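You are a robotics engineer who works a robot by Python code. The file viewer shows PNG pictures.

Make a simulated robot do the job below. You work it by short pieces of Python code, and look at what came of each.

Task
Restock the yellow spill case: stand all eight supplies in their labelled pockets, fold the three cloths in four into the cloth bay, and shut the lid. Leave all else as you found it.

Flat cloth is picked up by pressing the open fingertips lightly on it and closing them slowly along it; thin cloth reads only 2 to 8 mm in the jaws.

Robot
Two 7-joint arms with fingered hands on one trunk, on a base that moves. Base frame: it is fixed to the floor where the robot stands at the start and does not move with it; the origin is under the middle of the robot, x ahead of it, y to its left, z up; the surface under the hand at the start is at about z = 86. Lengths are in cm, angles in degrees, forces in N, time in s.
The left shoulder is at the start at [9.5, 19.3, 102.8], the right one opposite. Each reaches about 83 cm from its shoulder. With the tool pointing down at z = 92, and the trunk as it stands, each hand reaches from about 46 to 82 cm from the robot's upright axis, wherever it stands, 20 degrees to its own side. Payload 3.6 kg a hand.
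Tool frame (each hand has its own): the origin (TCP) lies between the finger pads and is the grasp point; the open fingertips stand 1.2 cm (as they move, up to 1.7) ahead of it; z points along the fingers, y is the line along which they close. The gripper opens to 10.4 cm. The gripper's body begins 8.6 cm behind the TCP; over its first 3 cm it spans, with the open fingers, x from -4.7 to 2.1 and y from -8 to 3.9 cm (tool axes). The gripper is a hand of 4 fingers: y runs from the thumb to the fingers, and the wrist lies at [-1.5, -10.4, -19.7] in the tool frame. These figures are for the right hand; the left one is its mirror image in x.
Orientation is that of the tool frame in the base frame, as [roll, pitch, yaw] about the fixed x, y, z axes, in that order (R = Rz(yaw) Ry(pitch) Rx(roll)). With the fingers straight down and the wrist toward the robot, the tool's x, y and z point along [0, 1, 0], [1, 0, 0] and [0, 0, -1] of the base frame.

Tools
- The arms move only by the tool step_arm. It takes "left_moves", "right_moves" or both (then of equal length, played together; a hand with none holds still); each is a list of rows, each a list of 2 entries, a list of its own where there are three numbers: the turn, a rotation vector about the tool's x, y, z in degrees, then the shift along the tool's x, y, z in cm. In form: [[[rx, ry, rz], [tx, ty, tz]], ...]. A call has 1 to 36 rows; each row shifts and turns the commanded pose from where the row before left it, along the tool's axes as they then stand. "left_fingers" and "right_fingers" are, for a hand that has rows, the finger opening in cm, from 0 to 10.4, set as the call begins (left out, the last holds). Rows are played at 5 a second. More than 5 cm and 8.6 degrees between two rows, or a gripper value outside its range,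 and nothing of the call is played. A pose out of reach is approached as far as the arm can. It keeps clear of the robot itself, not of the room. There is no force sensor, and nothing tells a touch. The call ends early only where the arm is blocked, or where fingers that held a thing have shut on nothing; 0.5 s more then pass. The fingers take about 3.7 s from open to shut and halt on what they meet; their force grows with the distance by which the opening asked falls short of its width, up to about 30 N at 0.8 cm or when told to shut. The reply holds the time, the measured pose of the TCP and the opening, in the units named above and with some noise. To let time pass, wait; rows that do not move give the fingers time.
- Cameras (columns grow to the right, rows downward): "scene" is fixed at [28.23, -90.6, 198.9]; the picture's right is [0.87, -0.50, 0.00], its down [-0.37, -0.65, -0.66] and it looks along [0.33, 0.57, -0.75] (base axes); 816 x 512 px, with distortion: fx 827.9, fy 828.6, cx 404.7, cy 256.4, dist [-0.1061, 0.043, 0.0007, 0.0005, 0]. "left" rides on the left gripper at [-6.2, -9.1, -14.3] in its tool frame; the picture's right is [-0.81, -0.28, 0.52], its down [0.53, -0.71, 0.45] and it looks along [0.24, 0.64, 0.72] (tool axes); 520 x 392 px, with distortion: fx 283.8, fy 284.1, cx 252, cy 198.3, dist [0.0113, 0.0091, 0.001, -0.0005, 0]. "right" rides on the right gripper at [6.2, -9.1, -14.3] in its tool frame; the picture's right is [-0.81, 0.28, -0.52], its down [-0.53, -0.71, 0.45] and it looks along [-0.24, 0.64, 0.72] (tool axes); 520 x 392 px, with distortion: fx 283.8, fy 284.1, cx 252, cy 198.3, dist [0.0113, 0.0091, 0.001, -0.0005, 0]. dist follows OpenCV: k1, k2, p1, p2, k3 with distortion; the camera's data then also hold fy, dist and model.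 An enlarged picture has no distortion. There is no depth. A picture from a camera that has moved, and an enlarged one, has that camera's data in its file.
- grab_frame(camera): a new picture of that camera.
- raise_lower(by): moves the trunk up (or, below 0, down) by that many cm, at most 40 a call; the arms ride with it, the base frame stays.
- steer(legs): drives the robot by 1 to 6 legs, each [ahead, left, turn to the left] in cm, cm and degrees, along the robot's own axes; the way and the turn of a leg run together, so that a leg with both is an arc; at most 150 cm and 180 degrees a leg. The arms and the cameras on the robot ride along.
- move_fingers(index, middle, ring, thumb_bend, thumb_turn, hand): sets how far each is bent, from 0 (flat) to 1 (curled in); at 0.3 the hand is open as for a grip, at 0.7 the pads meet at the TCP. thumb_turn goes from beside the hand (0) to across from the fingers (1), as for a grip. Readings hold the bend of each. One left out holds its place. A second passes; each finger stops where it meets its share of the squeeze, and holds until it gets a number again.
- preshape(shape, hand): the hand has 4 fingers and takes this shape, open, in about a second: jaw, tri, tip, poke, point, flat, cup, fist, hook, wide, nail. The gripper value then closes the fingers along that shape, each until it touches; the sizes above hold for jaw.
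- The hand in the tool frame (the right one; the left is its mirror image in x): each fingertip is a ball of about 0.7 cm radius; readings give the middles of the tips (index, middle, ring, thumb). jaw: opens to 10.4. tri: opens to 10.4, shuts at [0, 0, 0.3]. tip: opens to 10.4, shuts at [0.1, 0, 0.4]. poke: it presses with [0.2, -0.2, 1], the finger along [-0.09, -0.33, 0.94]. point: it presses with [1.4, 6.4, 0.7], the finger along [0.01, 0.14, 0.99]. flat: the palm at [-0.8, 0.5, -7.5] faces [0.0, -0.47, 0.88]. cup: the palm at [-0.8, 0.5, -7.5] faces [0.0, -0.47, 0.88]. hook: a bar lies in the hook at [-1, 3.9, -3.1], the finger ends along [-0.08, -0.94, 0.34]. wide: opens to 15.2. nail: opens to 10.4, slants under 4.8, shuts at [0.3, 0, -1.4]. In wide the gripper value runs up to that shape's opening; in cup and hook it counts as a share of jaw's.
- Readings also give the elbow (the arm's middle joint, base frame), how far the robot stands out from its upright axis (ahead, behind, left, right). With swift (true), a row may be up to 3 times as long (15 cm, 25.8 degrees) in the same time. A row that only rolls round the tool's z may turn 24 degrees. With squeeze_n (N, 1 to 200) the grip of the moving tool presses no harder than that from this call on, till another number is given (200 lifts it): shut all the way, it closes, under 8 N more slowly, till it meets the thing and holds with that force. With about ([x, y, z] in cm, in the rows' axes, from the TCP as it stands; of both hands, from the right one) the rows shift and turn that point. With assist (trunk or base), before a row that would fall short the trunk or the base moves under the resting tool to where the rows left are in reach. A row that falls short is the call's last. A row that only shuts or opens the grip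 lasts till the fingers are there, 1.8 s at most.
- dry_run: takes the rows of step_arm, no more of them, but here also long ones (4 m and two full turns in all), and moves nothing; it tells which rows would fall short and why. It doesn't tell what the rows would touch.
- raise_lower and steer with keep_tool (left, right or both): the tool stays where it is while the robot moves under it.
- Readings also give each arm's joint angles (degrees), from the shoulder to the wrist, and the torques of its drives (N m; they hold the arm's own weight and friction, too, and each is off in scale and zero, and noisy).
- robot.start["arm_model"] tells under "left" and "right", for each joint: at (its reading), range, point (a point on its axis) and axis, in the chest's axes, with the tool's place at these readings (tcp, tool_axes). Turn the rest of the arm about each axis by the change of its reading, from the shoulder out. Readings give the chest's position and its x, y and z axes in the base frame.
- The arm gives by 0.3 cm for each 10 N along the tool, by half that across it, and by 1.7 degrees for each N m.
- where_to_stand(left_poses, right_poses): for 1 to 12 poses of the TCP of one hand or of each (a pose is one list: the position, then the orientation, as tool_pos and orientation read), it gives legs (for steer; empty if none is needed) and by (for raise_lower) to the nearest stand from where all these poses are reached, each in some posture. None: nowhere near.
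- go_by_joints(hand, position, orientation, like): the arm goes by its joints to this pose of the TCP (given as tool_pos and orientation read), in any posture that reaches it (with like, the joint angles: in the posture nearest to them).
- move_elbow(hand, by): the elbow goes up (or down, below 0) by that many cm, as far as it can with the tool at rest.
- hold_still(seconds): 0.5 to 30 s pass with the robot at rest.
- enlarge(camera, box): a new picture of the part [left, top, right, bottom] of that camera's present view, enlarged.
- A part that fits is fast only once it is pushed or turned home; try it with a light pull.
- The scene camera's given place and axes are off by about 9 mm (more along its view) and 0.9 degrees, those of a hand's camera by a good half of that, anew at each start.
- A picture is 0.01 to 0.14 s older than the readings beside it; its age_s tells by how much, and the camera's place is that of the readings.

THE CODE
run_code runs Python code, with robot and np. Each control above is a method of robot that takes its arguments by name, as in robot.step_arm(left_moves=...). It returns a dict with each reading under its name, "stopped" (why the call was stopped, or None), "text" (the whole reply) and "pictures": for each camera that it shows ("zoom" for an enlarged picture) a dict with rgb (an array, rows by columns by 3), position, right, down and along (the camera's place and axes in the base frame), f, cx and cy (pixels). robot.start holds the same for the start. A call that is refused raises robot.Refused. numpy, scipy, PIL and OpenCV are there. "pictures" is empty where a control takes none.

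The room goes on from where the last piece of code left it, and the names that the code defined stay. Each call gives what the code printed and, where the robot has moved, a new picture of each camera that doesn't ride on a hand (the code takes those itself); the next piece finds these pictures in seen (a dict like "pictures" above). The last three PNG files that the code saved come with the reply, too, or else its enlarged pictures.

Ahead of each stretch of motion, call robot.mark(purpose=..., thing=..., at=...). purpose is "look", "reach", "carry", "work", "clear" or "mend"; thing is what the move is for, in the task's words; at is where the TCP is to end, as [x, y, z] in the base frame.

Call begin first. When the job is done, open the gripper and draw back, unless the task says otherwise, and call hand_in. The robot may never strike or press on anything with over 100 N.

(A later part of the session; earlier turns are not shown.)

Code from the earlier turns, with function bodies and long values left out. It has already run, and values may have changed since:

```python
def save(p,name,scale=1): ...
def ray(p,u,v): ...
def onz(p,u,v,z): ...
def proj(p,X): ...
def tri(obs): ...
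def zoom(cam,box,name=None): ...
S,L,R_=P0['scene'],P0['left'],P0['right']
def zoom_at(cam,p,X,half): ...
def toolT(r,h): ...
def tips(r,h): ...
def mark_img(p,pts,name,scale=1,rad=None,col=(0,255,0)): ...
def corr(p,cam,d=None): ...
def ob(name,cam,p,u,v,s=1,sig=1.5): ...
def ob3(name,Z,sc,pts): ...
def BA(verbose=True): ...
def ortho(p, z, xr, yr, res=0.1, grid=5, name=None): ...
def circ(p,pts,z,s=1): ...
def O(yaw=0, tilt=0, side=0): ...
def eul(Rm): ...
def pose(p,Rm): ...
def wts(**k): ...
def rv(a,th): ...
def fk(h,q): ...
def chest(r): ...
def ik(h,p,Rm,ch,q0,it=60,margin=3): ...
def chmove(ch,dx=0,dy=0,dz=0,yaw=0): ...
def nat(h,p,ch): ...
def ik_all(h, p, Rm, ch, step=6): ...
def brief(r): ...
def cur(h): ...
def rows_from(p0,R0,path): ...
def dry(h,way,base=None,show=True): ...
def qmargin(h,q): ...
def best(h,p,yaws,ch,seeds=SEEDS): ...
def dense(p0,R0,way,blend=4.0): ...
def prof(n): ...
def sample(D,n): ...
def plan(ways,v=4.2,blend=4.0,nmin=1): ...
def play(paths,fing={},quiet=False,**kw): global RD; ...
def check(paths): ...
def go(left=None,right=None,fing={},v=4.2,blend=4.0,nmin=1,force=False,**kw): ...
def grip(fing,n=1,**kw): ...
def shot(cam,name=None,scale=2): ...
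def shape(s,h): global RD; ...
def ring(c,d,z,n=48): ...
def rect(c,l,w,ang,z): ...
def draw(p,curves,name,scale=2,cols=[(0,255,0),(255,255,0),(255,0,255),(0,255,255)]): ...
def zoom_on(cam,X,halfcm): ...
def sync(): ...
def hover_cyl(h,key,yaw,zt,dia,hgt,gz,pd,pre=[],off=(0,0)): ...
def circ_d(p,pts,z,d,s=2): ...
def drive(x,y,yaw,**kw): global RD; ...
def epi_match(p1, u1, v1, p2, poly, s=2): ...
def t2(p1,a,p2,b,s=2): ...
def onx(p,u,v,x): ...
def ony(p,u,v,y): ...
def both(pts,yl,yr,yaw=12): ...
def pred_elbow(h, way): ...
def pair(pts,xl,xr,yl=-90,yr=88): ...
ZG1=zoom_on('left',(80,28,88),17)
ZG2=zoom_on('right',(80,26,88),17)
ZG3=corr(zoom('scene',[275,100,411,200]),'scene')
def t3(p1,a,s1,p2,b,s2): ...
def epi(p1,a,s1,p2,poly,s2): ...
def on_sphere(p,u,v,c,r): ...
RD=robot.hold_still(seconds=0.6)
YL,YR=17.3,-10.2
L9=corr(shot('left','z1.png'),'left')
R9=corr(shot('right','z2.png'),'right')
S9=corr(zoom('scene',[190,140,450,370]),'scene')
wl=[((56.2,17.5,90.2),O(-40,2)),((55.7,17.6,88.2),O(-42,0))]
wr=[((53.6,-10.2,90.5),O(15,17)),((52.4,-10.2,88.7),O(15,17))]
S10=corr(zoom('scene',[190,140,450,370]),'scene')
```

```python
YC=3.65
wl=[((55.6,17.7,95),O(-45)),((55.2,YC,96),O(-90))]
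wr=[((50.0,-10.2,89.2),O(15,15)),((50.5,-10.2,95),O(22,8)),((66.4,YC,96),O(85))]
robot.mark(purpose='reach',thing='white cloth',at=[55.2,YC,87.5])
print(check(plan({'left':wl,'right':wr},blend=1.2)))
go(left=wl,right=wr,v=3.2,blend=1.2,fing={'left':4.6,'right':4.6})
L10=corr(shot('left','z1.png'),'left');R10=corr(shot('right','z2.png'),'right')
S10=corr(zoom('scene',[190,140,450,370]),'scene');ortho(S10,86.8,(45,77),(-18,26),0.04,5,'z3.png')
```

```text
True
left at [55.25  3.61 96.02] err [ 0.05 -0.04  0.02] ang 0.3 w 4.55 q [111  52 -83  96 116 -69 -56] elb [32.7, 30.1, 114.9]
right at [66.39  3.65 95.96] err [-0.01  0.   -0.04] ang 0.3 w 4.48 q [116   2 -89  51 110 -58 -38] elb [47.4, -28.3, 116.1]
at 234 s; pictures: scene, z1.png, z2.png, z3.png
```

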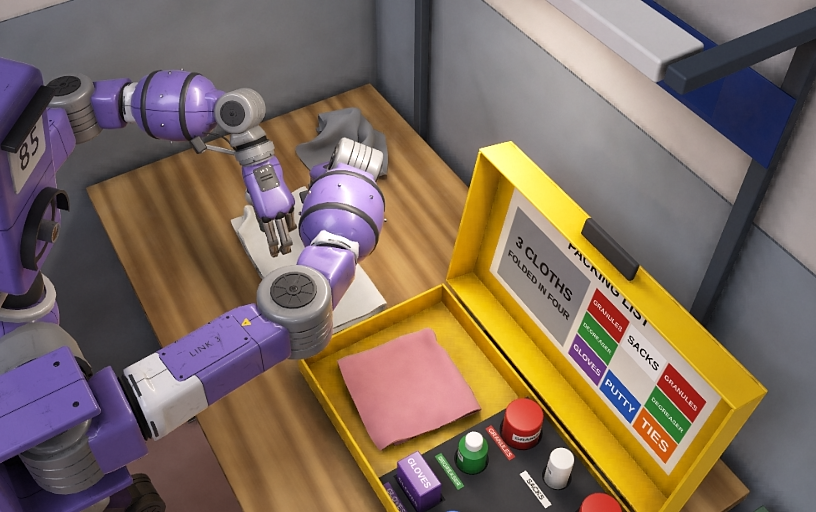

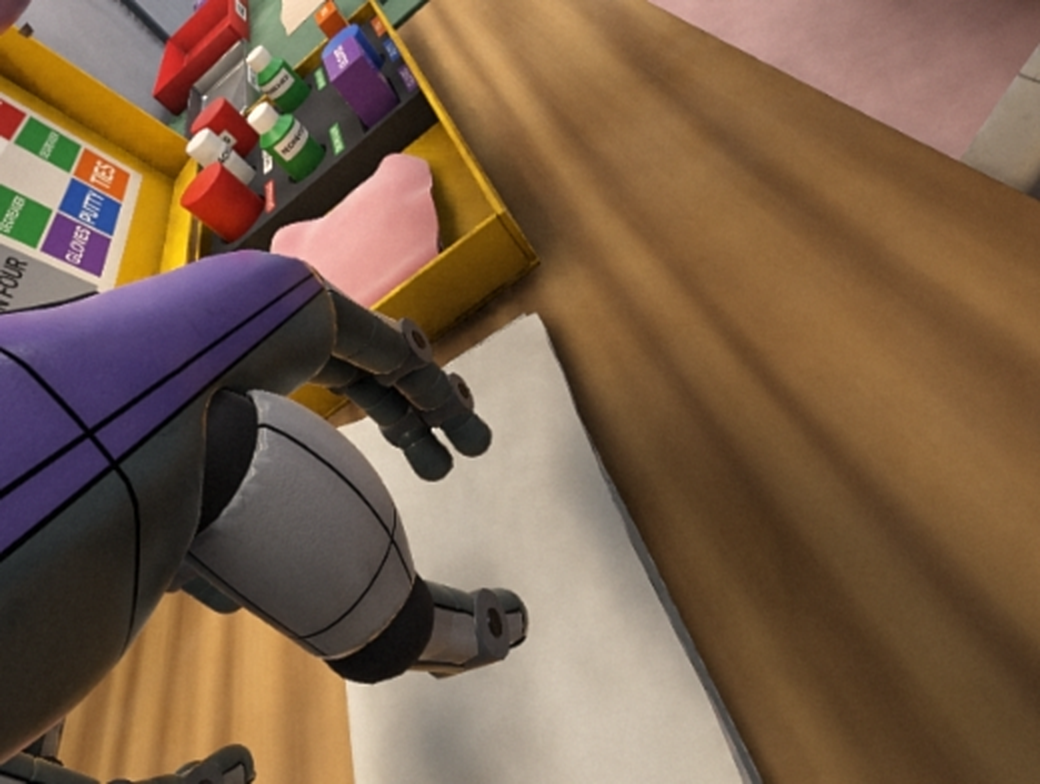

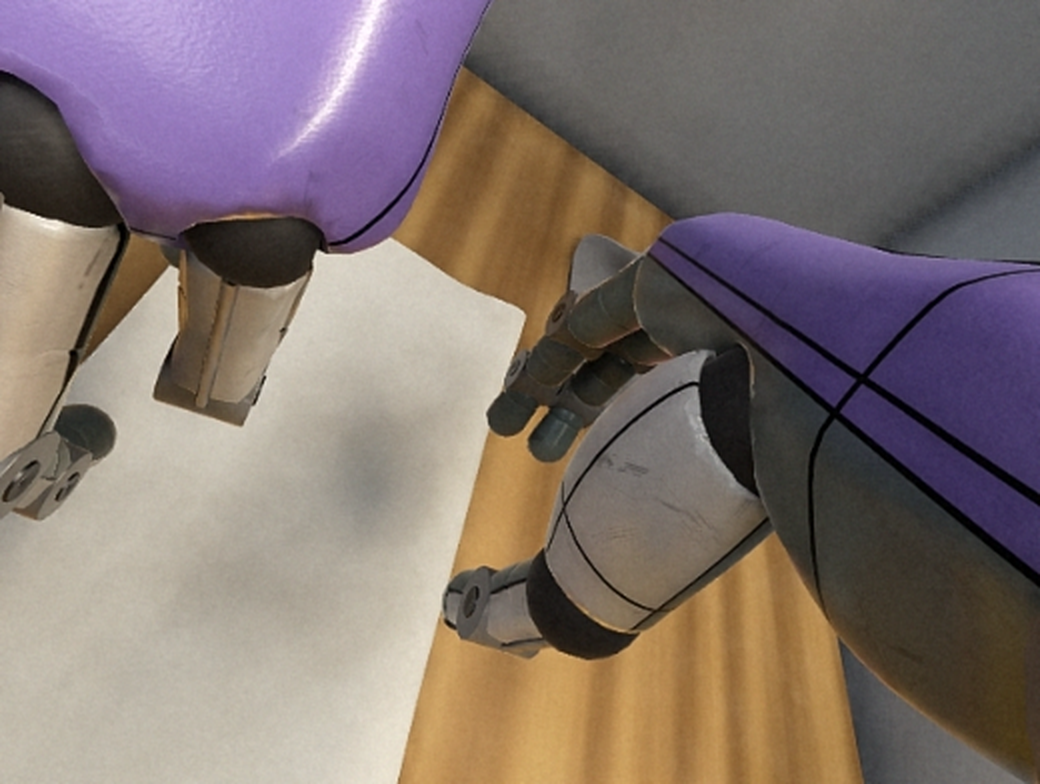

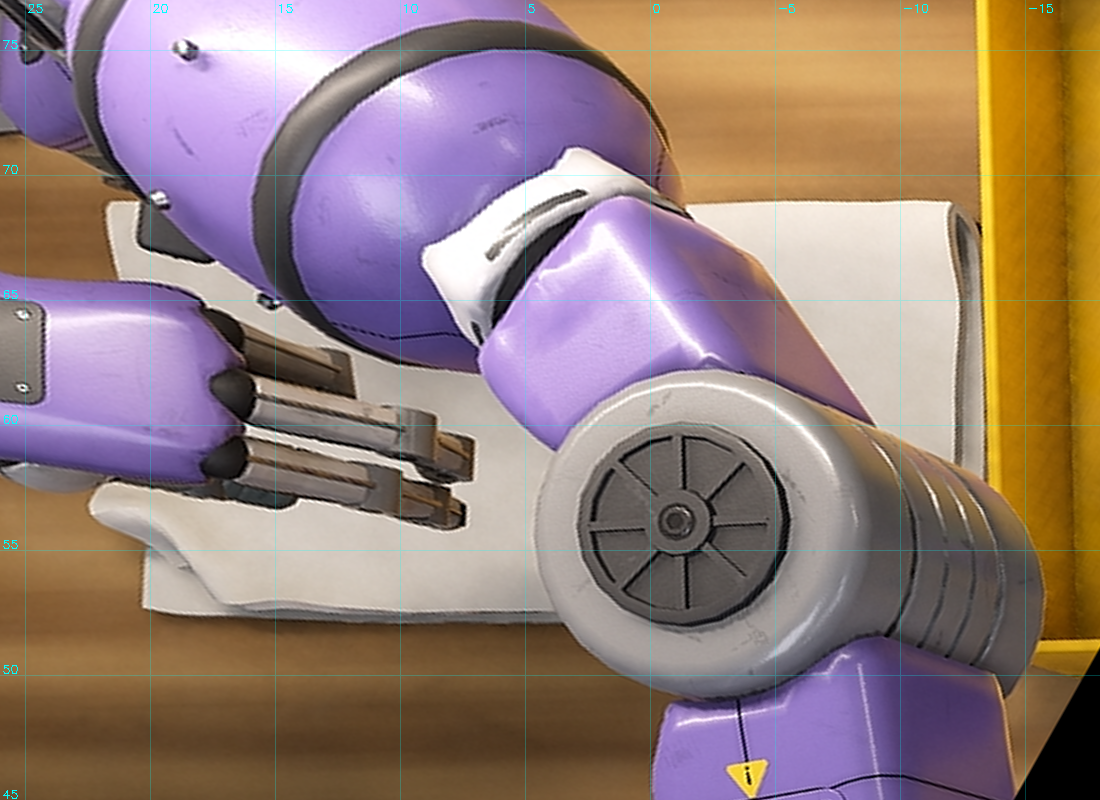

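```python
go(left=[((54.8,YC,87.42),O(-90,1.5))],right=[((66.4,YC,87.42),O(88,1.5))],v=2.2)
grip({'left':0,'right':0},squeeze_n=25)
for h in('left','right'): print(RD[h+'_fingertips'])
robot.mark(purpose='work',thing='white cloth',at=[54.8,YC,95])
go(left=[((54.8,YC,95),O(-90))],right=[((66.4,YC,95),O(88))],v=2.0)
z=zoom_on('left',(53.5,YC,91),9);z['rgb']=np.clip((z['rgb']/255.)**0.7*255,0,255).astype(np.uint8);save(z,'z1.png',1.6);save(shot('right'),'z2.png',1.3)
```

```text
left at [54.89  3.55 87.76] err [ 0.09 -0.1   0.34] ang 0.3 w 4.55 q [101  51 -85  94 113 -61 -63] elb [32.1, 29.9, 111.2]
right at [66.44  3.65 87.69] err [0.04 0.   0.27] ang 0.6 w 4.51 q [107   0 -90  43 110 -54 -49] elb [46.6, -26.9, 111.3]
left at [54.93  3.54 87.78] err [ 0.13 -0.11  0.36] ang 0.4 w 0.07 q [101  51 -85  94 113 -62 -63] elb [32.1, 29.8, 111.2]
right at [66.34  3.75 87.72] err [-0.06  0.1   0.3 ] ang 0.6 w 0.15 q [107   0 -90  43 110 -54 -49] elb [46.6, -26.9, 111.3]
[[-0.79, 0.31, 0.4], [0.87, 0.17, 0.41], [2.54, -0.6, -6.18], [0.04, -1.58, 0.28]]
[[0.85, 0.39, 0.35], [-1.04, 0.3, 0.38], [-2.48, -0.71, -5.98], [-0.06, -1.68, 0.31]]
left at [54.9   3.62 95.05] err [ 0.1  -0.03  0.05] ang 0.3 w 0.0 q [109  52 -83  97 115 -68 -56] elb [32.4, 30.2, 114.5]
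right at [66.37  3.75 94.96] err [-0.03  0.1  -0.04] ang 0.6 w 0.0 q [114   1 -89  47 112 -59 -44] elb [47.3, -27.6, 115.6]
at 240 s; pictures: scene, z1.png, z2.png
```

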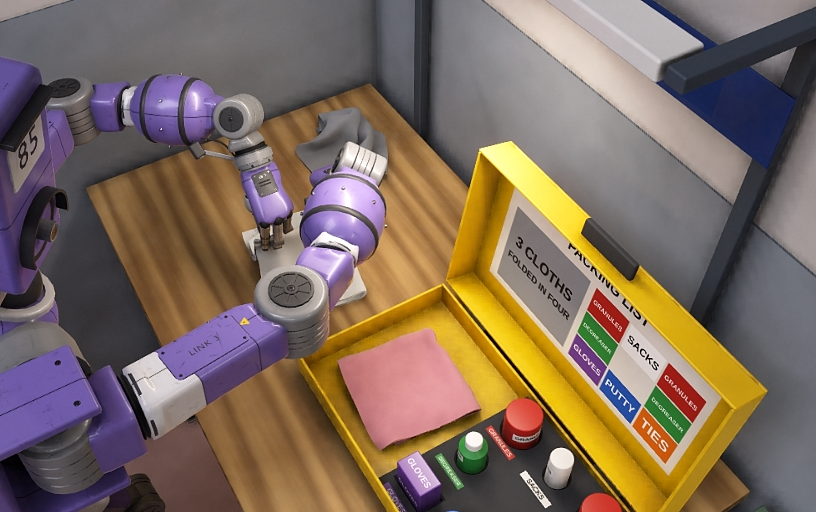

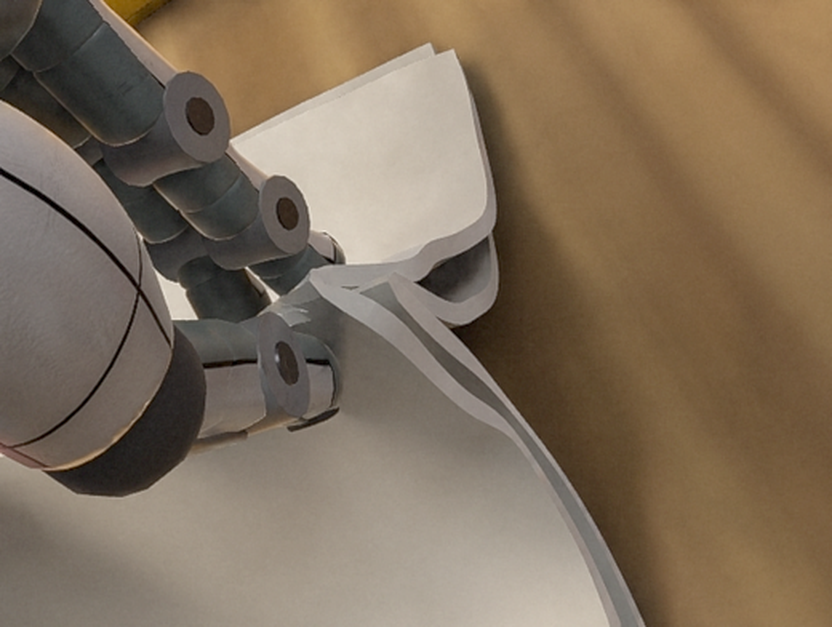

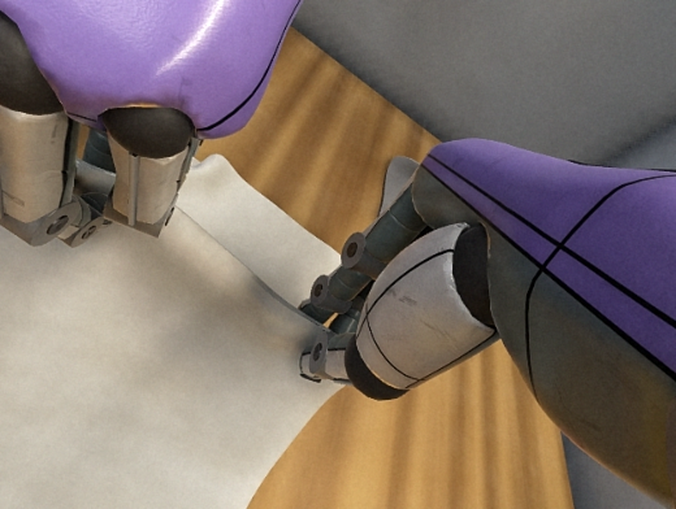

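```python
robot.mark(purpose='carry',thing='white cloth',at=[58.3,-22.8,91.8])
go(left=[((54.8,YC,104),O(-90)),((56,-3,111),O(-90))],right=[((66.4,YC,104),O(88)),((67.6,-3,111),O(88))],v=2.6)
Sc=corr(S,'scene')
for n,uv in[('lid rim top-left',(960,298)),('lid back top-left',(1022,283)),('lid rim hinge',(893,558))]: print(n,ony(Sc,uv[0]/2,uv[1]/2,-15.75))
PK=zoom_on('scene',(64,-29,88),20);save(PK,'z3.png',1.2)
z=zoom_on('left',(56,-3,102),13);z['rgb']=np.clip((z['rgb']/255.)**0.7*255,0,255).astype(np.uint8);save(z,'z1.png',1.5)
PL=zoom_on('left',(62,-29,88),16);save(PL,'z2.png',2)
```

```text
left at [ 56.1   -2.99 111.09] err [0.1  0.01 0.09] ang 0.3 w 0.0 q [126  40 -77  90 121 -80 -41] elb [36.9, 25.5, 121.6]
right at [ 67.57  -3.01 110.94] err [-0.03 -0.01 -0.06] ang 0.6 w 0.0 q [128   8 -81  48 116 -76 -42] elb [47.1, -31.6, 123.4]
lid rim top-left [ 83.24 -15.75 118.6 ]
lid back top-left [ 88.9  -15.75 117.68]
lid rim hinge [ 78.6  -15.75  91.44]
at 244 s; pictures: scene, z3.png, z1.png, z2.png
```

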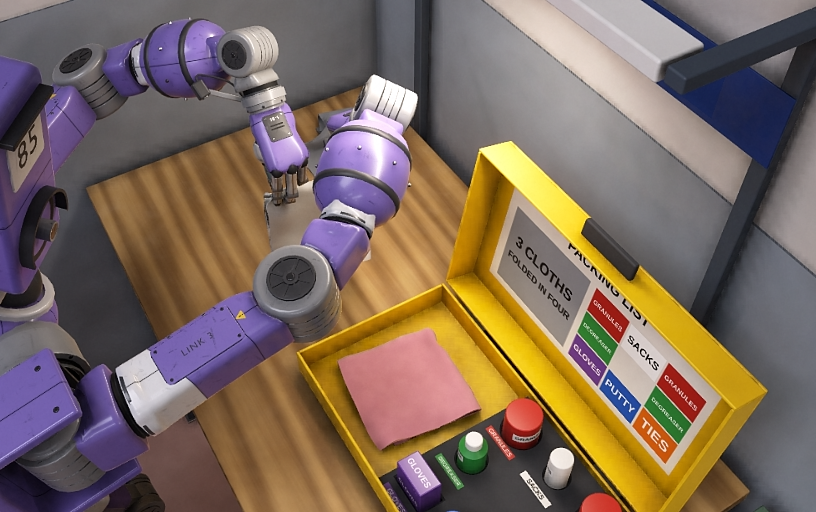

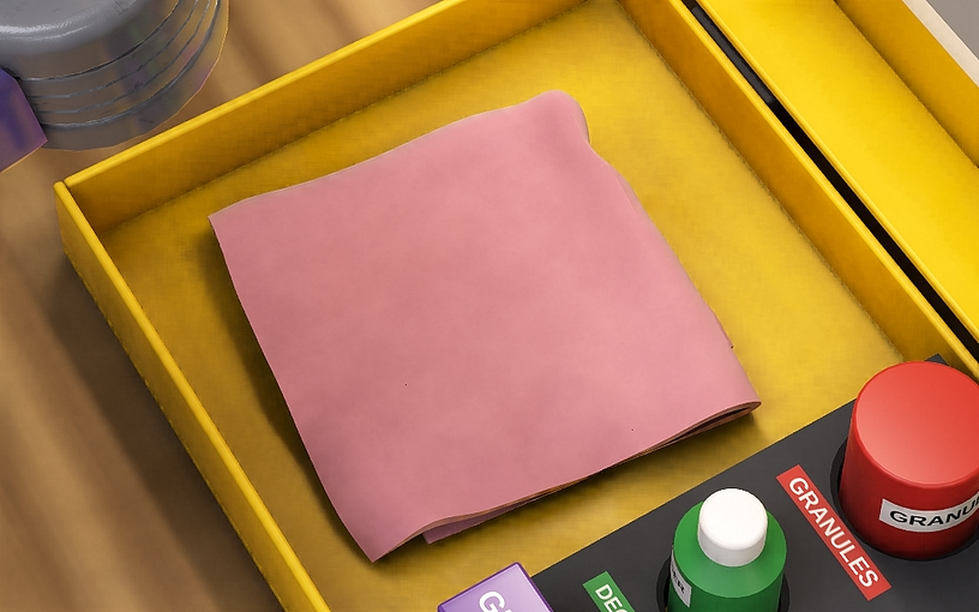

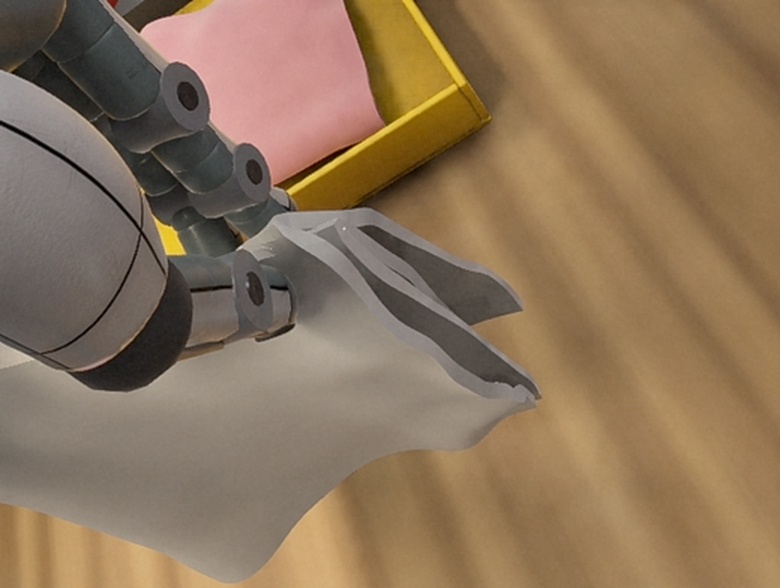

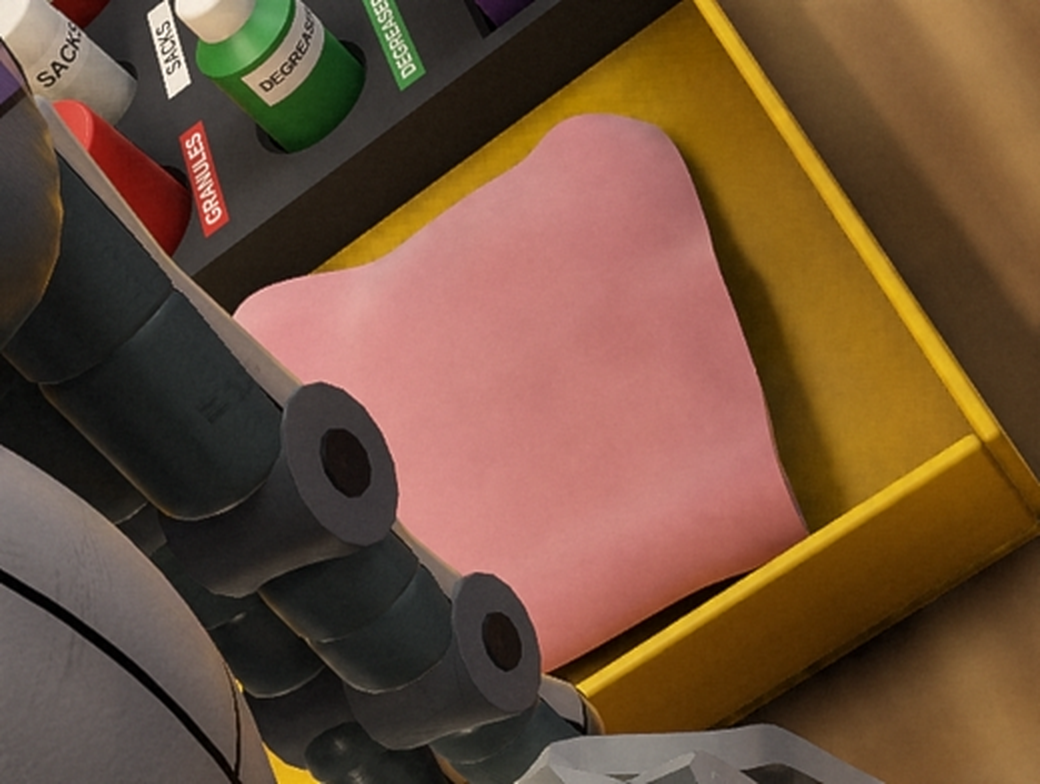

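```python
W=pair([(-14,108.8,0),(-20,105.3,0),(-25,100.7,0),(-30.5,95.8,-4),(-35.3,91.7,-8)],57.0,68.6)
go(**W,v=2.6,blend=2.5)
save(shot('left'),'z1.png',1.5);save(shot('right'),'z2.png',1.5);save(zoom_on('scene',(64,-29,88),20),'z3.png',1.2)
```

```text
left at [ 57.01 -35.3   91.88] err [0.01 0.   0.18] ang 0.3 w 0.0 q [114 -16 -94  52 104 -60 -31] elb [43.1, -3.3, 115.2]
right at [ 68.4  -35.28  91.57] err [-0.2   0.02 -0.13] ang 0.7 w 0.0 q [104  48 -80  56 128 -76 -83] elb [40.8, -51.8, 112.4]
at 250 s; pictures: scene, z1.png, z2.png, z3.png
```

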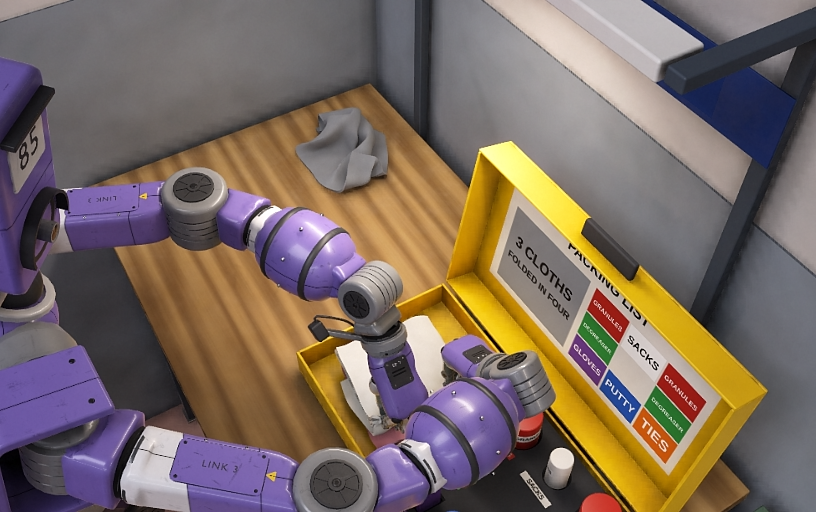

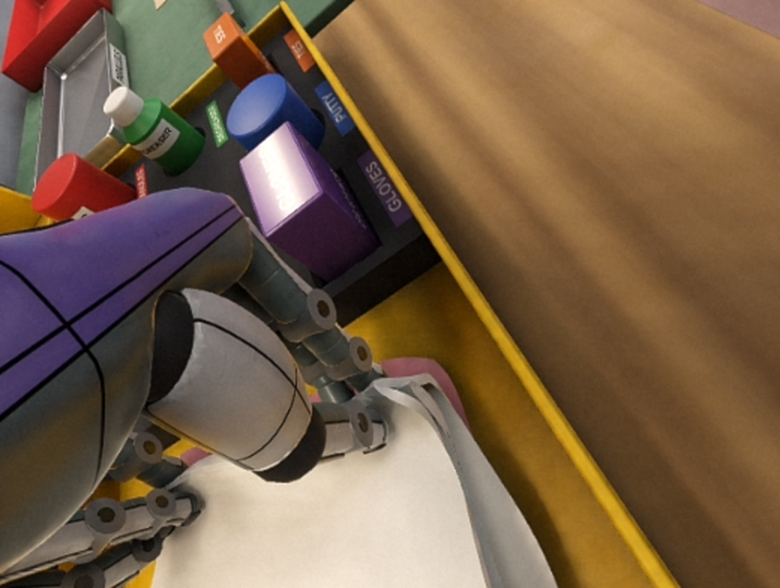

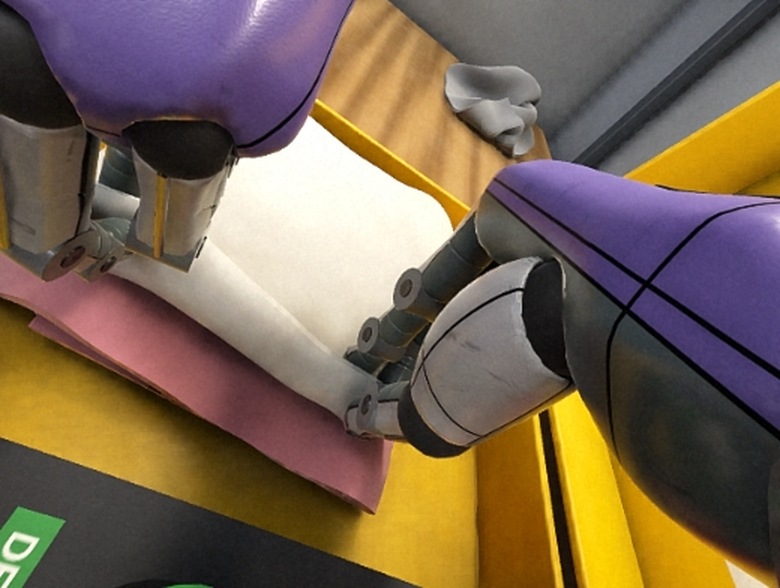

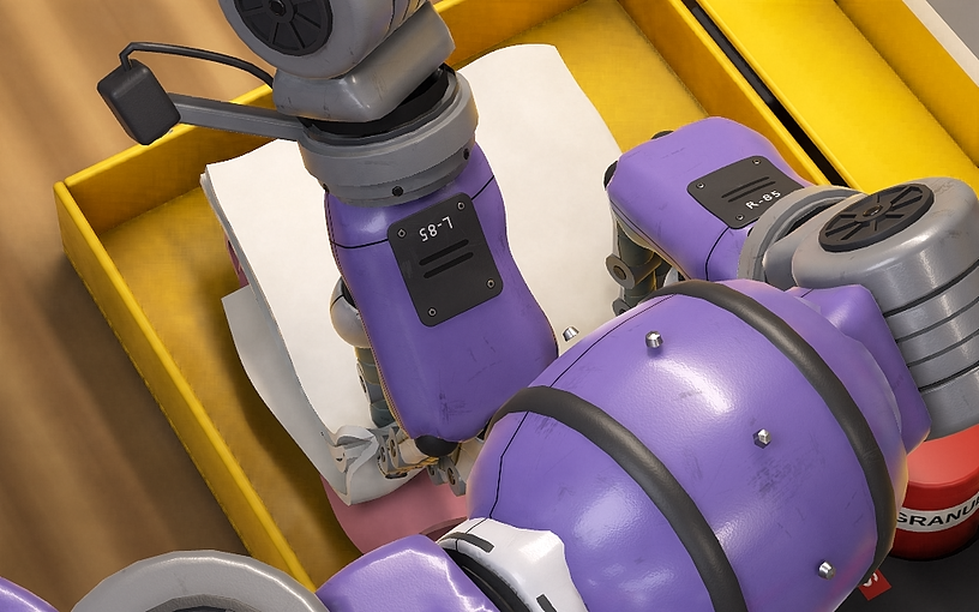

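```python
b=zoom_on('scene',(56,-26,90),8);save(b,'z1.png',1.3)
a=zoom_on('left',(56,-33,90),9);save(a,'z2.png',1.6)
c_=zoom_on('right',(63,-34,90),10);save(c_,'z3.png',1.6)
PK2=zoom_on('scene',(64,-29,88),20)
for z_ in(88.5,89.5,90.5): print(z_,onz(PK2,222/1.2,297/1.2,z_),onz(PK2,205/1.2,172/1.2,z_),onz(PK2,553/1.2,45/1.2,z_))
print('pink NL',t3(PK,(209,215),1.2,PL,(810,535),2))
```

```text
88.5 [ 54.33 -23.54  88.5 ] [ 56.51 -17.54  88.5 ] [ 72.93 -19.    88.5 ]
89.5 [ 54.09 -24.15  89.5 ] [ 56.26 -18.2   89.5 ] [ 72.52 -19.65  89.5 ]
90.5 [ 53.85 -24.76  90.5 ] [ 56.   -18.87  90.5 ] [ 72.12 -20.3   90.5 ]
pink NL (array([ 55.89, -19.12,  87.75]), 0.02)
at 250 s; pictures: z1.png, z2.png, z3.png
```

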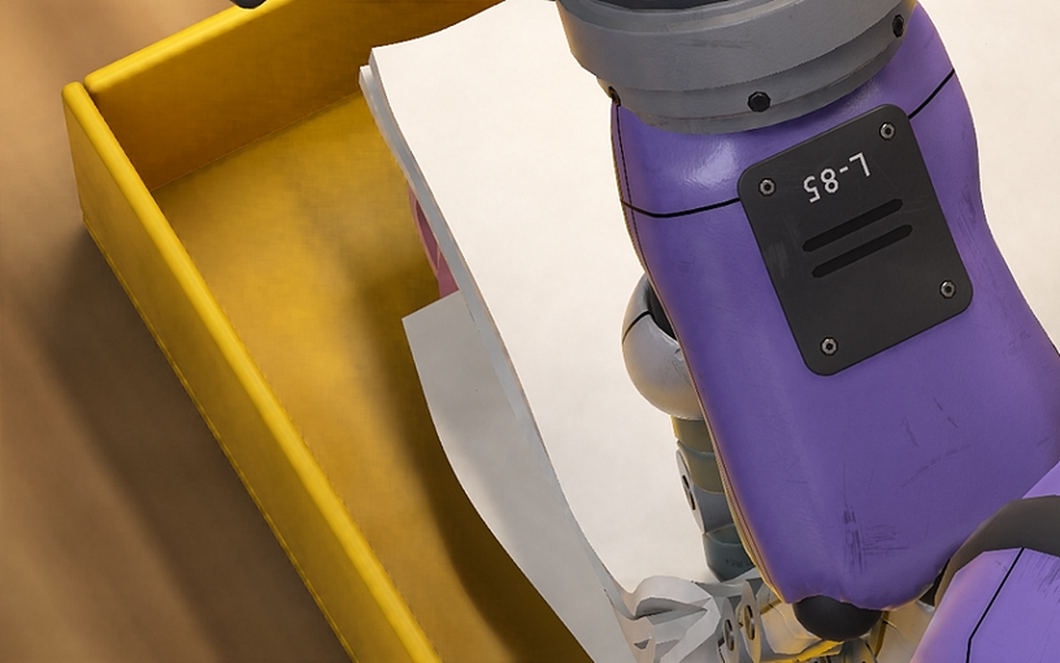

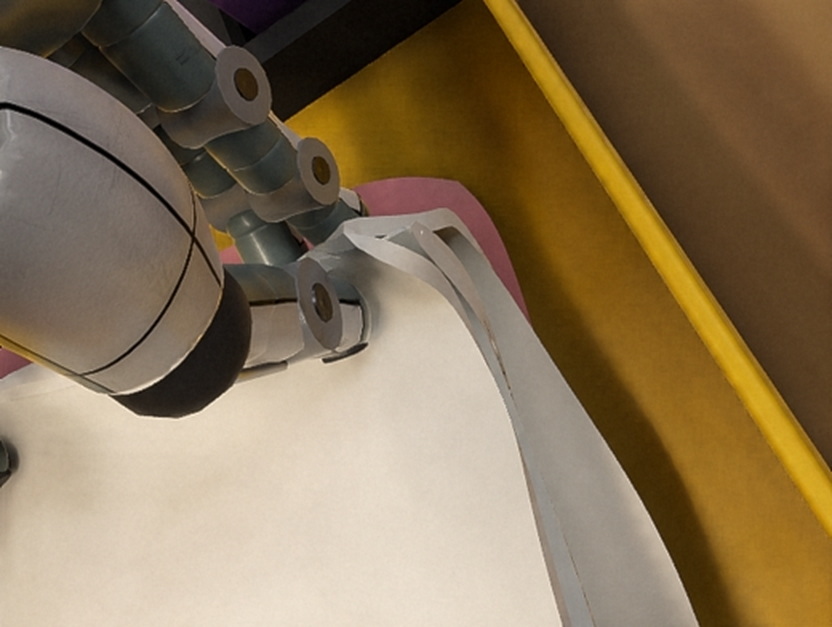

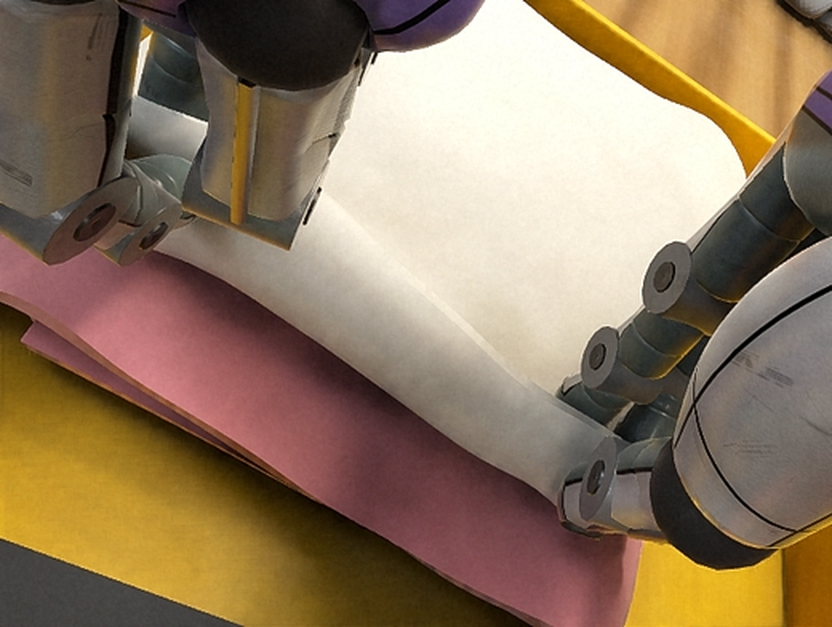

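```python
robot.mark(purpose='work',thing='white cloth',at=[57,-37.7,92.2])
go(left=[((57.0,-37.7,92.2),O(-90,-3))],right=[((68.6,-37.2,91.9),O(88,8))],v=0.8)
save(zoom_on('scene',(56,-26,90),8),'z1.png',1)
robot.mark(purpose='clear',thing='white cloth',at=[57,-37.7,100])
grip({'left':2.2,'right':2.4})
go(left=[((57.0,-37.7,99),O(-90,0))],right=[((68.6,-37.2,99),O(88,5))],v=2.2)
save(zoom_on('left',(58,-34,90),12),'z2.png',1.5);save(zoom_on('right',(63,-34,90),12),'z3.png',1.5)
```

```text
left at [ 57.05 -37.72  92.35] err [ 0.05 -0.02  0.15] ang 0.3 w 0.0 q [112 -18 -91  50 104 -57 -34] elb [42.8, -4.1, 114.4]
right at [ 68.42 -37.22  91.79] err [-0.18 -0.02 -0.11] ang 0.7 w 0.0 q [104  48 -79  53 128 -79 -85] elb [40.6, -52.1, 112.5]
left at [ 57.02 -37.72  92.35] err [ 0.02 -0.02  0.15] ang 0.3 w 2.44 q [112 -18 -91  50 104 -57 -33] elb [42.8, -4.0, 114.3]
right at [ 68.43 -37.2   91.8 ] err [-0.17  0.   -0.1 ] ang 0.6 w 2.48 q [104  48 -79  53 128 -79 -85] elb [40.6, -52.0, 112.5]
left at [ 56.99 -37.7   99.21] err [-0.01  0.    0.21] ang 0.1 w 2.29 q [118 -15 -86  54 105 -60 -30] elb [43.3, -2.6, 117.3]
right at [ 68.44 -37.25  98.91] err [-0.16 -0.05 -0.09] ang 0.6 w 2.52 q [112  49 -78  56 123 -84 -76] elb [40.7, -52.4, 115.6]
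at 254 s; pictures: scene, z1.png, z2.png, z3.png
```

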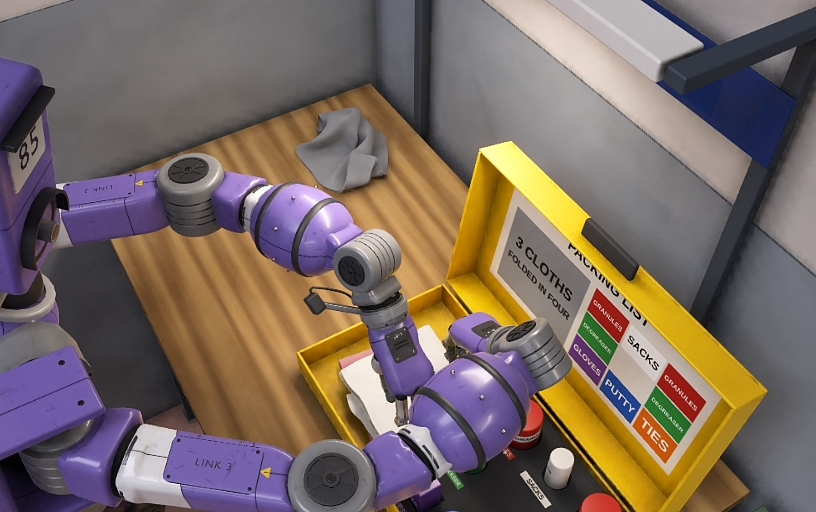

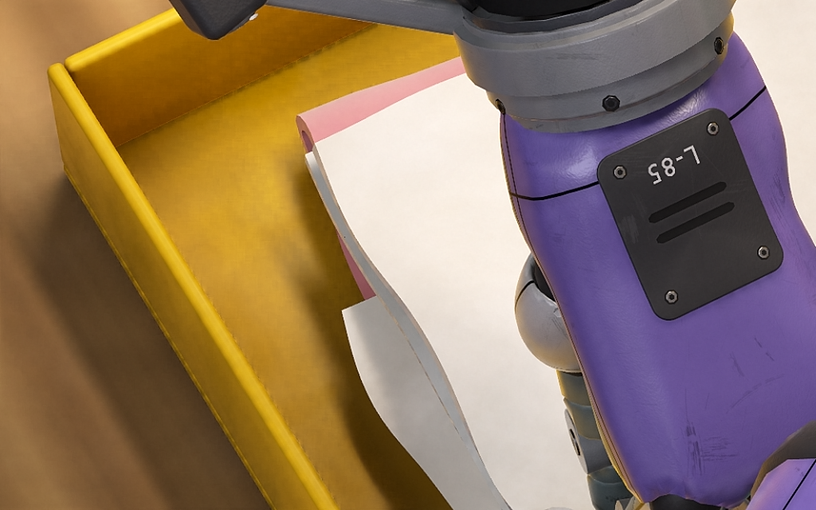

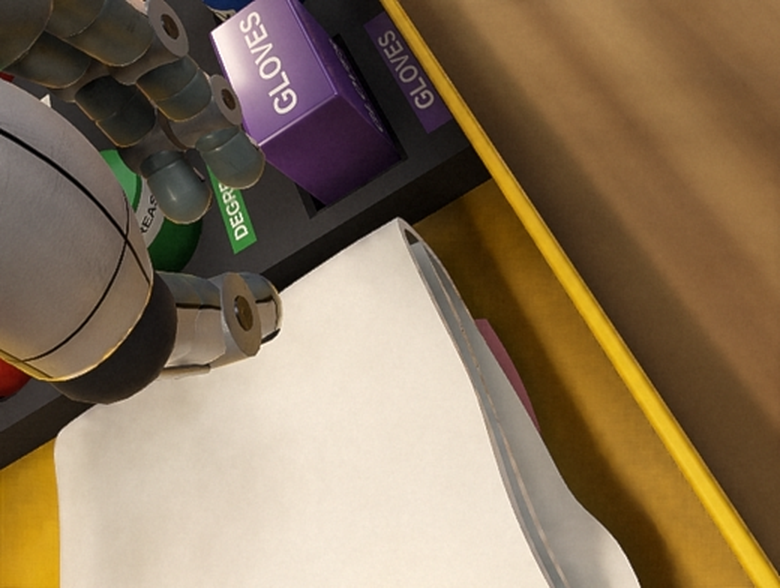

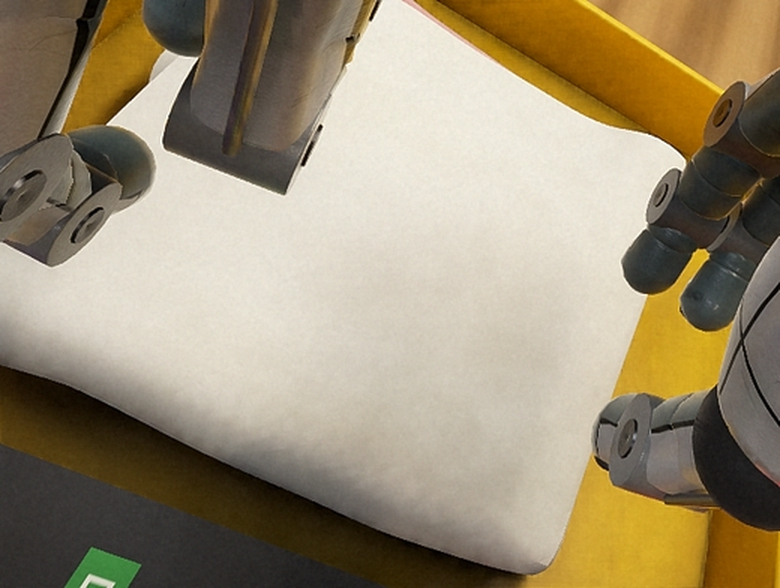

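```python
import inspect
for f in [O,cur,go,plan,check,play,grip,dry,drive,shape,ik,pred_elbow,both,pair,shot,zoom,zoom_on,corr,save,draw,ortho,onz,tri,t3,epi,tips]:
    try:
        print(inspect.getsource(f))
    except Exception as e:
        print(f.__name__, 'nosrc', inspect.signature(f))
ps=shot('scene','s_now')
```

```text
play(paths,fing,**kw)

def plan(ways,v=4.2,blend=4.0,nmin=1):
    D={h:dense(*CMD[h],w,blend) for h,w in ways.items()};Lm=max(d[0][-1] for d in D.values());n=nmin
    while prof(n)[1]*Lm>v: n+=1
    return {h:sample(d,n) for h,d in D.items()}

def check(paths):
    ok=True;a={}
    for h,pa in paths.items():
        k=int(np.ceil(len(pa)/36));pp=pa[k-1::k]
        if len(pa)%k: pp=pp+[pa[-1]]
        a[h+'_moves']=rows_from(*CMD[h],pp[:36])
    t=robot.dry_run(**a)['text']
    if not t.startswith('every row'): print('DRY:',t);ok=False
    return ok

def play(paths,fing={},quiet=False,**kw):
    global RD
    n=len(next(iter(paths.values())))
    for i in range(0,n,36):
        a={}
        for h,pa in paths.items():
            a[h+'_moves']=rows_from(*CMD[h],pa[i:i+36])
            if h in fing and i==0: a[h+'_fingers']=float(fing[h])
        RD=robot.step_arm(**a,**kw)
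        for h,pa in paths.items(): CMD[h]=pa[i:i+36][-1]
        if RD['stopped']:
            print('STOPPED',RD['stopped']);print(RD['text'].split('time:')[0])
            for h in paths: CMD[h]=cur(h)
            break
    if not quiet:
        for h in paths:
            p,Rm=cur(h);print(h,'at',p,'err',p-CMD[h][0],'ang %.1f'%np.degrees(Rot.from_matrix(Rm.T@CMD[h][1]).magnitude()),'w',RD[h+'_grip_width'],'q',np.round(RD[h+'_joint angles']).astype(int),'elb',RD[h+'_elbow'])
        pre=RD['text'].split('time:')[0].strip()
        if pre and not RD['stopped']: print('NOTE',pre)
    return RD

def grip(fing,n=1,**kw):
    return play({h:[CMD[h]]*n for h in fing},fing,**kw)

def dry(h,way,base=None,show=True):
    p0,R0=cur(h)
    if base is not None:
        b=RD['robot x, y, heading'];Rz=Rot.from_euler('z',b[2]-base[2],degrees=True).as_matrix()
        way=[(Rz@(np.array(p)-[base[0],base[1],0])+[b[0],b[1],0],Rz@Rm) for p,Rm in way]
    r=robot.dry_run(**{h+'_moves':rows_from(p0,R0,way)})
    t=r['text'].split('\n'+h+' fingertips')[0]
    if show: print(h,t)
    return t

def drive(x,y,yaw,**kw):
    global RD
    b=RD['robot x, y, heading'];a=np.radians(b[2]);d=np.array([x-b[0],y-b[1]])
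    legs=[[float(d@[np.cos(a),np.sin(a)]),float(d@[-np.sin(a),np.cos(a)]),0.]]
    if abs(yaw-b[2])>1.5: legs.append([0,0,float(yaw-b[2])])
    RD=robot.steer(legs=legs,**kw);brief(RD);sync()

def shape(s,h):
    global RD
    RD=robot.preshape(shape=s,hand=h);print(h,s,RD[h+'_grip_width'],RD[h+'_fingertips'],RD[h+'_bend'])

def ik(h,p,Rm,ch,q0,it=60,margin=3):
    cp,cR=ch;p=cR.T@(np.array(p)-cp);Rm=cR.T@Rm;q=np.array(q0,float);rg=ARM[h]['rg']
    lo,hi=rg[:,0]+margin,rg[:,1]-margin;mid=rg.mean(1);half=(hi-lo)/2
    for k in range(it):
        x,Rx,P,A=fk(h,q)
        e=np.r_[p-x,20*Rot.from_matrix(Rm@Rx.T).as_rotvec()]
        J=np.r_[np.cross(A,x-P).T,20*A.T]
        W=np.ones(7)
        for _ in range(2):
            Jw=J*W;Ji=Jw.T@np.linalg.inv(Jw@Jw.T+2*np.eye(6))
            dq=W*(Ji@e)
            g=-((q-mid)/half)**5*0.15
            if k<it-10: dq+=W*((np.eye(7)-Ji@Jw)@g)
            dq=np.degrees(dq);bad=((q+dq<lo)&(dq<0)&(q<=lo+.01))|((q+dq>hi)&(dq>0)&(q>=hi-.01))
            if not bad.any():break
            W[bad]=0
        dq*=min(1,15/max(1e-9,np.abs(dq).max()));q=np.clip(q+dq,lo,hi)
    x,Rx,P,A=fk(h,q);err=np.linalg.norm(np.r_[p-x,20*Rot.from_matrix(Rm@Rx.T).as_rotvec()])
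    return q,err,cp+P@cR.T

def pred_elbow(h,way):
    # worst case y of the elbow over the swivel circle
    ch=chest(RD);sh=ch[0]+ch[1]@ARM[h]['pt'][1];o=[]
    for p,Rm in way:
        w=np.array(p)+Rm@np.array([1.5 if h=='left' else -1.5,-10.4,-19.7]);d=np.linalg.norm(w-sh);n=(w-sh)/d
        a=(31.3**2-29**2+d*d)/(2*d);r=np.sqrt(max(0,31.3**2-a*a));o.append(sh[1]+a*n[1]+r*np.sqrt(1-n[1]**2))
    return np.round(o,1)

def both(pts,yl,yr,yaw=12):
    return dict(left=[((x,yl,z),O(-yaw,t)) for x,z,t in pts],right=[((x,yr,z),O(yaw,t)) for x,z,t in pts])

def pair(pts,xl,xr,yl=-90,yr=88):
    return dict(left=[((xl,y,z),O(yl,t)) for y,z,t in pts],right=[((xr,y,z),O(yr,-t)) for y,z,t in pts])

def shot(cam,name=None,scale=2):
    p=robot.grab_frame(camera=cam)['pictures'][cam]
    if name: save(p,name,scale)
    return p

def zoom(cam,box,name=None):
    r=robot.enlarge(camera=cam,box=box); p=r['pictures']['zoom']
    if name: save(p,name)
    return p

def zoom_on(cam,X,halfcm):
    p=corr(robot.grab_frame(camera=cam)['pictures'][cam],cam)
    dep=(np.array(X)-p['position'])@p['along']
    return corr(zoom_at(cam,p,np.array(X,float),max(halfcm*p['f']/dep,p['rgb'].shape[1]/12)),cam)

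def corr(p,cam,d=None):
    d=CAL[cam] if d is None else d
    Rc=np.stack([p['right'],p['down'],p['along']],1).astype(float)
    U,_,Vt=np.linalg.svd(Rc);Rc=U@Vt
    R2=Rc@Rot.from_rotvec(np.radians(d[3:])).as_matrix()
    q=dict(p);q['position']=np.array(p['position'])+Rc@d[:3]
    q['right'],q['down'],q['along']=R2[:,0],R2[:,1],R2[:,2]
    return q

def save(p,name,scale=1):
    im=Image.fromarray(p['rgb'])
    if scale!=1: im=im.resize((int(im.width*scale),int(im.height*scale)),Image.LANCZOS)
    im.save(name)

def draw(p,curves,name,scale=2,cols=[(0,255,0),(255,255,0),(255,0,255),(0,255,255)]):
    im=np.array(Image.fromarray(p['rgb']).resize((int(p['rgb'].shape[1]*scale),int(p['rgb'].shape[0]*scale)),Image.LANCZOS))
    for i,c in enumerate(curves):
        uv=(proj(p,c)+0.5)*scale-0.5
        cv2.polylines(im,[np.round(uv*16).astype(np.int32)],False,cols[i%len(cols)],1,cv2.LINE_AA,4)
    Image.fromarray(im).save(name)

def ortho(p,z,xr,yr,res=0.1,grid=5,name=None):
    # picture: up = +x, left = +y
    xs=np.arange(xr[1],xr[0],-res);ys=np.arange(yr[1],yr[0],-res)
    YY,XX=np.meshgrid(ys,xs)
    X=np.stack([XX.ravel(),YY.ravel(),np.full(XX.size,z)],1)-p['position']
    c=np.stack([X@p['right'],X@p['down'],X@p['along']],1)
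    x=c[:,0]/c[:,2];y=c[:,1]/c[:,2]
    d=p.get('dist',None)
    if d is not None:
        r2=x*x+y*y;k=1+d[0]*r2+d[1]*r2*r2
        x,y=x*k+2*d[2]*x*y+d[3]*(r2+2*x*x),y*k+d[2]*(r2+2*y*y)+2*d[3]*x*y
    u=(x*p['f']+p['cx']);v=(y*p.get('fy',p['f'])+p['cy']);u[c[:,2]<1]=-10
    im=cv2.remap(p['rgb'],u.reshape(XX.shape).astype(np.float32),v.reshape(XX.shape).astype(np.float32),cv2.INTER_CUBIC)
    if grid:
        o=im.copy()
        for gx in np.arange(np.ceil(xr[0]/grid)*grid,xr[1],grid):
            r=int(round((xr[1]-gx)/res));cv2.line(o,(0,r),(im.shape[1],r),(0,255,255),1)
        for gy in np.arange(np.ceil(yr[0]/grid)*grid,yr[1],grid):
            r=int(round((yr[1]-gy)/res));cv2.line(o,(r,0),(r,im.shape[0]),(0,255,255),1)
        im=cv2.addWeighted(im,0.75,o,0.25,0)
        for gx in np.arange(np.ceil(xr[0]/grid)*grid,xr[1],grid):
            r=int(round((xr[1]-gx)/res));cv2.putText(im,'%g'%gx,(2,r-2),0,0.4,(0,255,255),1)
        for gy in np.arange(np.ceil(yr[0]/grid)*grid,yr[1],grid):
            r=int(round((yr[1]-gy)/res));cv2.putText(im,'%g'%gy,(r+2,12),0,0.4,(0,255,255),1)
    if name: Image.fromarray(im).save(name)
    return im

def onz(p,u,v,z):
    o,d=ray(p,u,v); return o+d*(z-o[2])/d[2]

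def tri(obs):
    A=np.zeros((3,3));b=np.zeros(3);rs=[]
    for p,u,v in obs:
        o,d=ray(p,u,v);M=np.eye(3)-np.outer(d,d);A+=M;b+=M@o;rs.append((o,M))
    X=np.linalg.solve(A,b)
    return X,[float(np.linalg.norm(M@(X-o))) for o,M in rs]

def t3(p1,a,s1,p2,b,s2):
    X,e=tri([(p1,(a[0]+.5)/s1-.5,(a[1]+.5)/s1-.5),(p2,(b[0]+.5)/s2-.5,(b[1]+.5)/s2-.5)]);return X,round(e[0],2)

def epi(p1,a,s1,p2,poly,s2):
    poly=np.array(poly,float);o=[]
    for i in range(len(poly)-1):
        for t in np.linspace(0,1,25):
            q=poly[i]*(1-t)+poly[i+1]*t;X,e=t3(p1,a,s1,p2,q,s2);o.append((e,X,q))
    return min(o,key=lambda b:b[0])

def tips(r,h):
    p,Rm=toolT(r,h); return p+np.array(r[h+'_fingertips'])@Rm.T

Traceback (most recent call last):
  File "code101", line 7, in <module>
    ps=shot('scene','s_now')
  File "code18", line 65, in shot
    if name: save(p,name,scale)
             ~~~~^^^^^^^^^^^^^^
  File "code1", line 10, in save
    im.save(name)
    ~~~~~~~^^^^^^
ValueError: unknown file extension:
at 254 s; pictures: none, as the robot has not moved
```

```python
ps=shot('scene','s_now.png')
zg=zoom_on('scene',(81,28,88),16); save(zg,'zg.png',1.6)
print(zg['rgb'].shape)
print(t3(ZG1,(635,262),2,ZG2,(622,75),2), t3(ZG1,(635,262),2,ZG3,(728,418),1.6), t3(ZG2,(622,75),2,ZG3,(728,418),1.6))
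print(RD['text'])
```

```text
(510, 816, 3)
(array([80.46, 22.14, 90.79]), 0.22) (array([79.72, 21.86, 91.09]), 0.0) (array([79.29, 20.68, 92.06]), 0.14)
time: 253.8
left_tool_pos: [56.99, -37.7, 99.21]
left_orientation: [179.9, -0.1, 0.0]
left_grip_width: 2.29
left_shape: tri
left_bend: [0.61, 0.62, 0.95, 0.62, 1.0]
left_fingertips: [[-0.89, 1.83, 0.35], [0.86, 1.79, 0.31], [2.45, -0.72, -5.62], [0.01, -1.92, 0.29]]
left_joint angles: [117.6, -14.9, -85.6, 54.4, 104.7, -60.4, -30.0]
left_joint torques: [14.49, 0.74, 5.35, 0.79, 0.46, 0.49, -0.26]
left_elbow: [43.3, -2.6, 117.3]
right_tool_pos: [68.44, -37.25, 98.91]
right_orientation: [174.7, -0.2, 177.5]
right_grip_width: 2.52
right_shape: tri
right_bend: [0.61, 0.61, 0.95, 0.6, 1.0]
right_fingertips: [[0.81, 1.89, 0.35], [-0.84, 1.86, 0.39], [-2.43, -0.71, -5.49], [0.05, -2.01, 0.34]]
right_joint angles: [112.1, 49.1, -77.5, 56.4, 123.4, -84.3, -76.4]
right_joint torques: [15.63, 1.54, 6.0, 0.3, 0.72, -0.03, -0.03]
right_elbow: [40.7, -52.4, 115.6]
left joints allow a turn about the tool's z of: [10.0, -70.0]
right joints allow a turn about the tool's z of: [70.0, -30.0]
trunk travel left (down, up): [-40.6, 13.1]
robot x, y, heading: [8.14, -13.97, 5.0]
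stands out: [63.0, 26.0, 26.0, 51.0]
chest position: [13.01, -13.65, 118.15]
chest axes: [[0.8812, 0.076, -0.4667], [-0.0859, 0.9963, 0.0], [0.4649, 0.0401, 0.8844]]
at 254 s; pictures: s_now.png, zg.png
```

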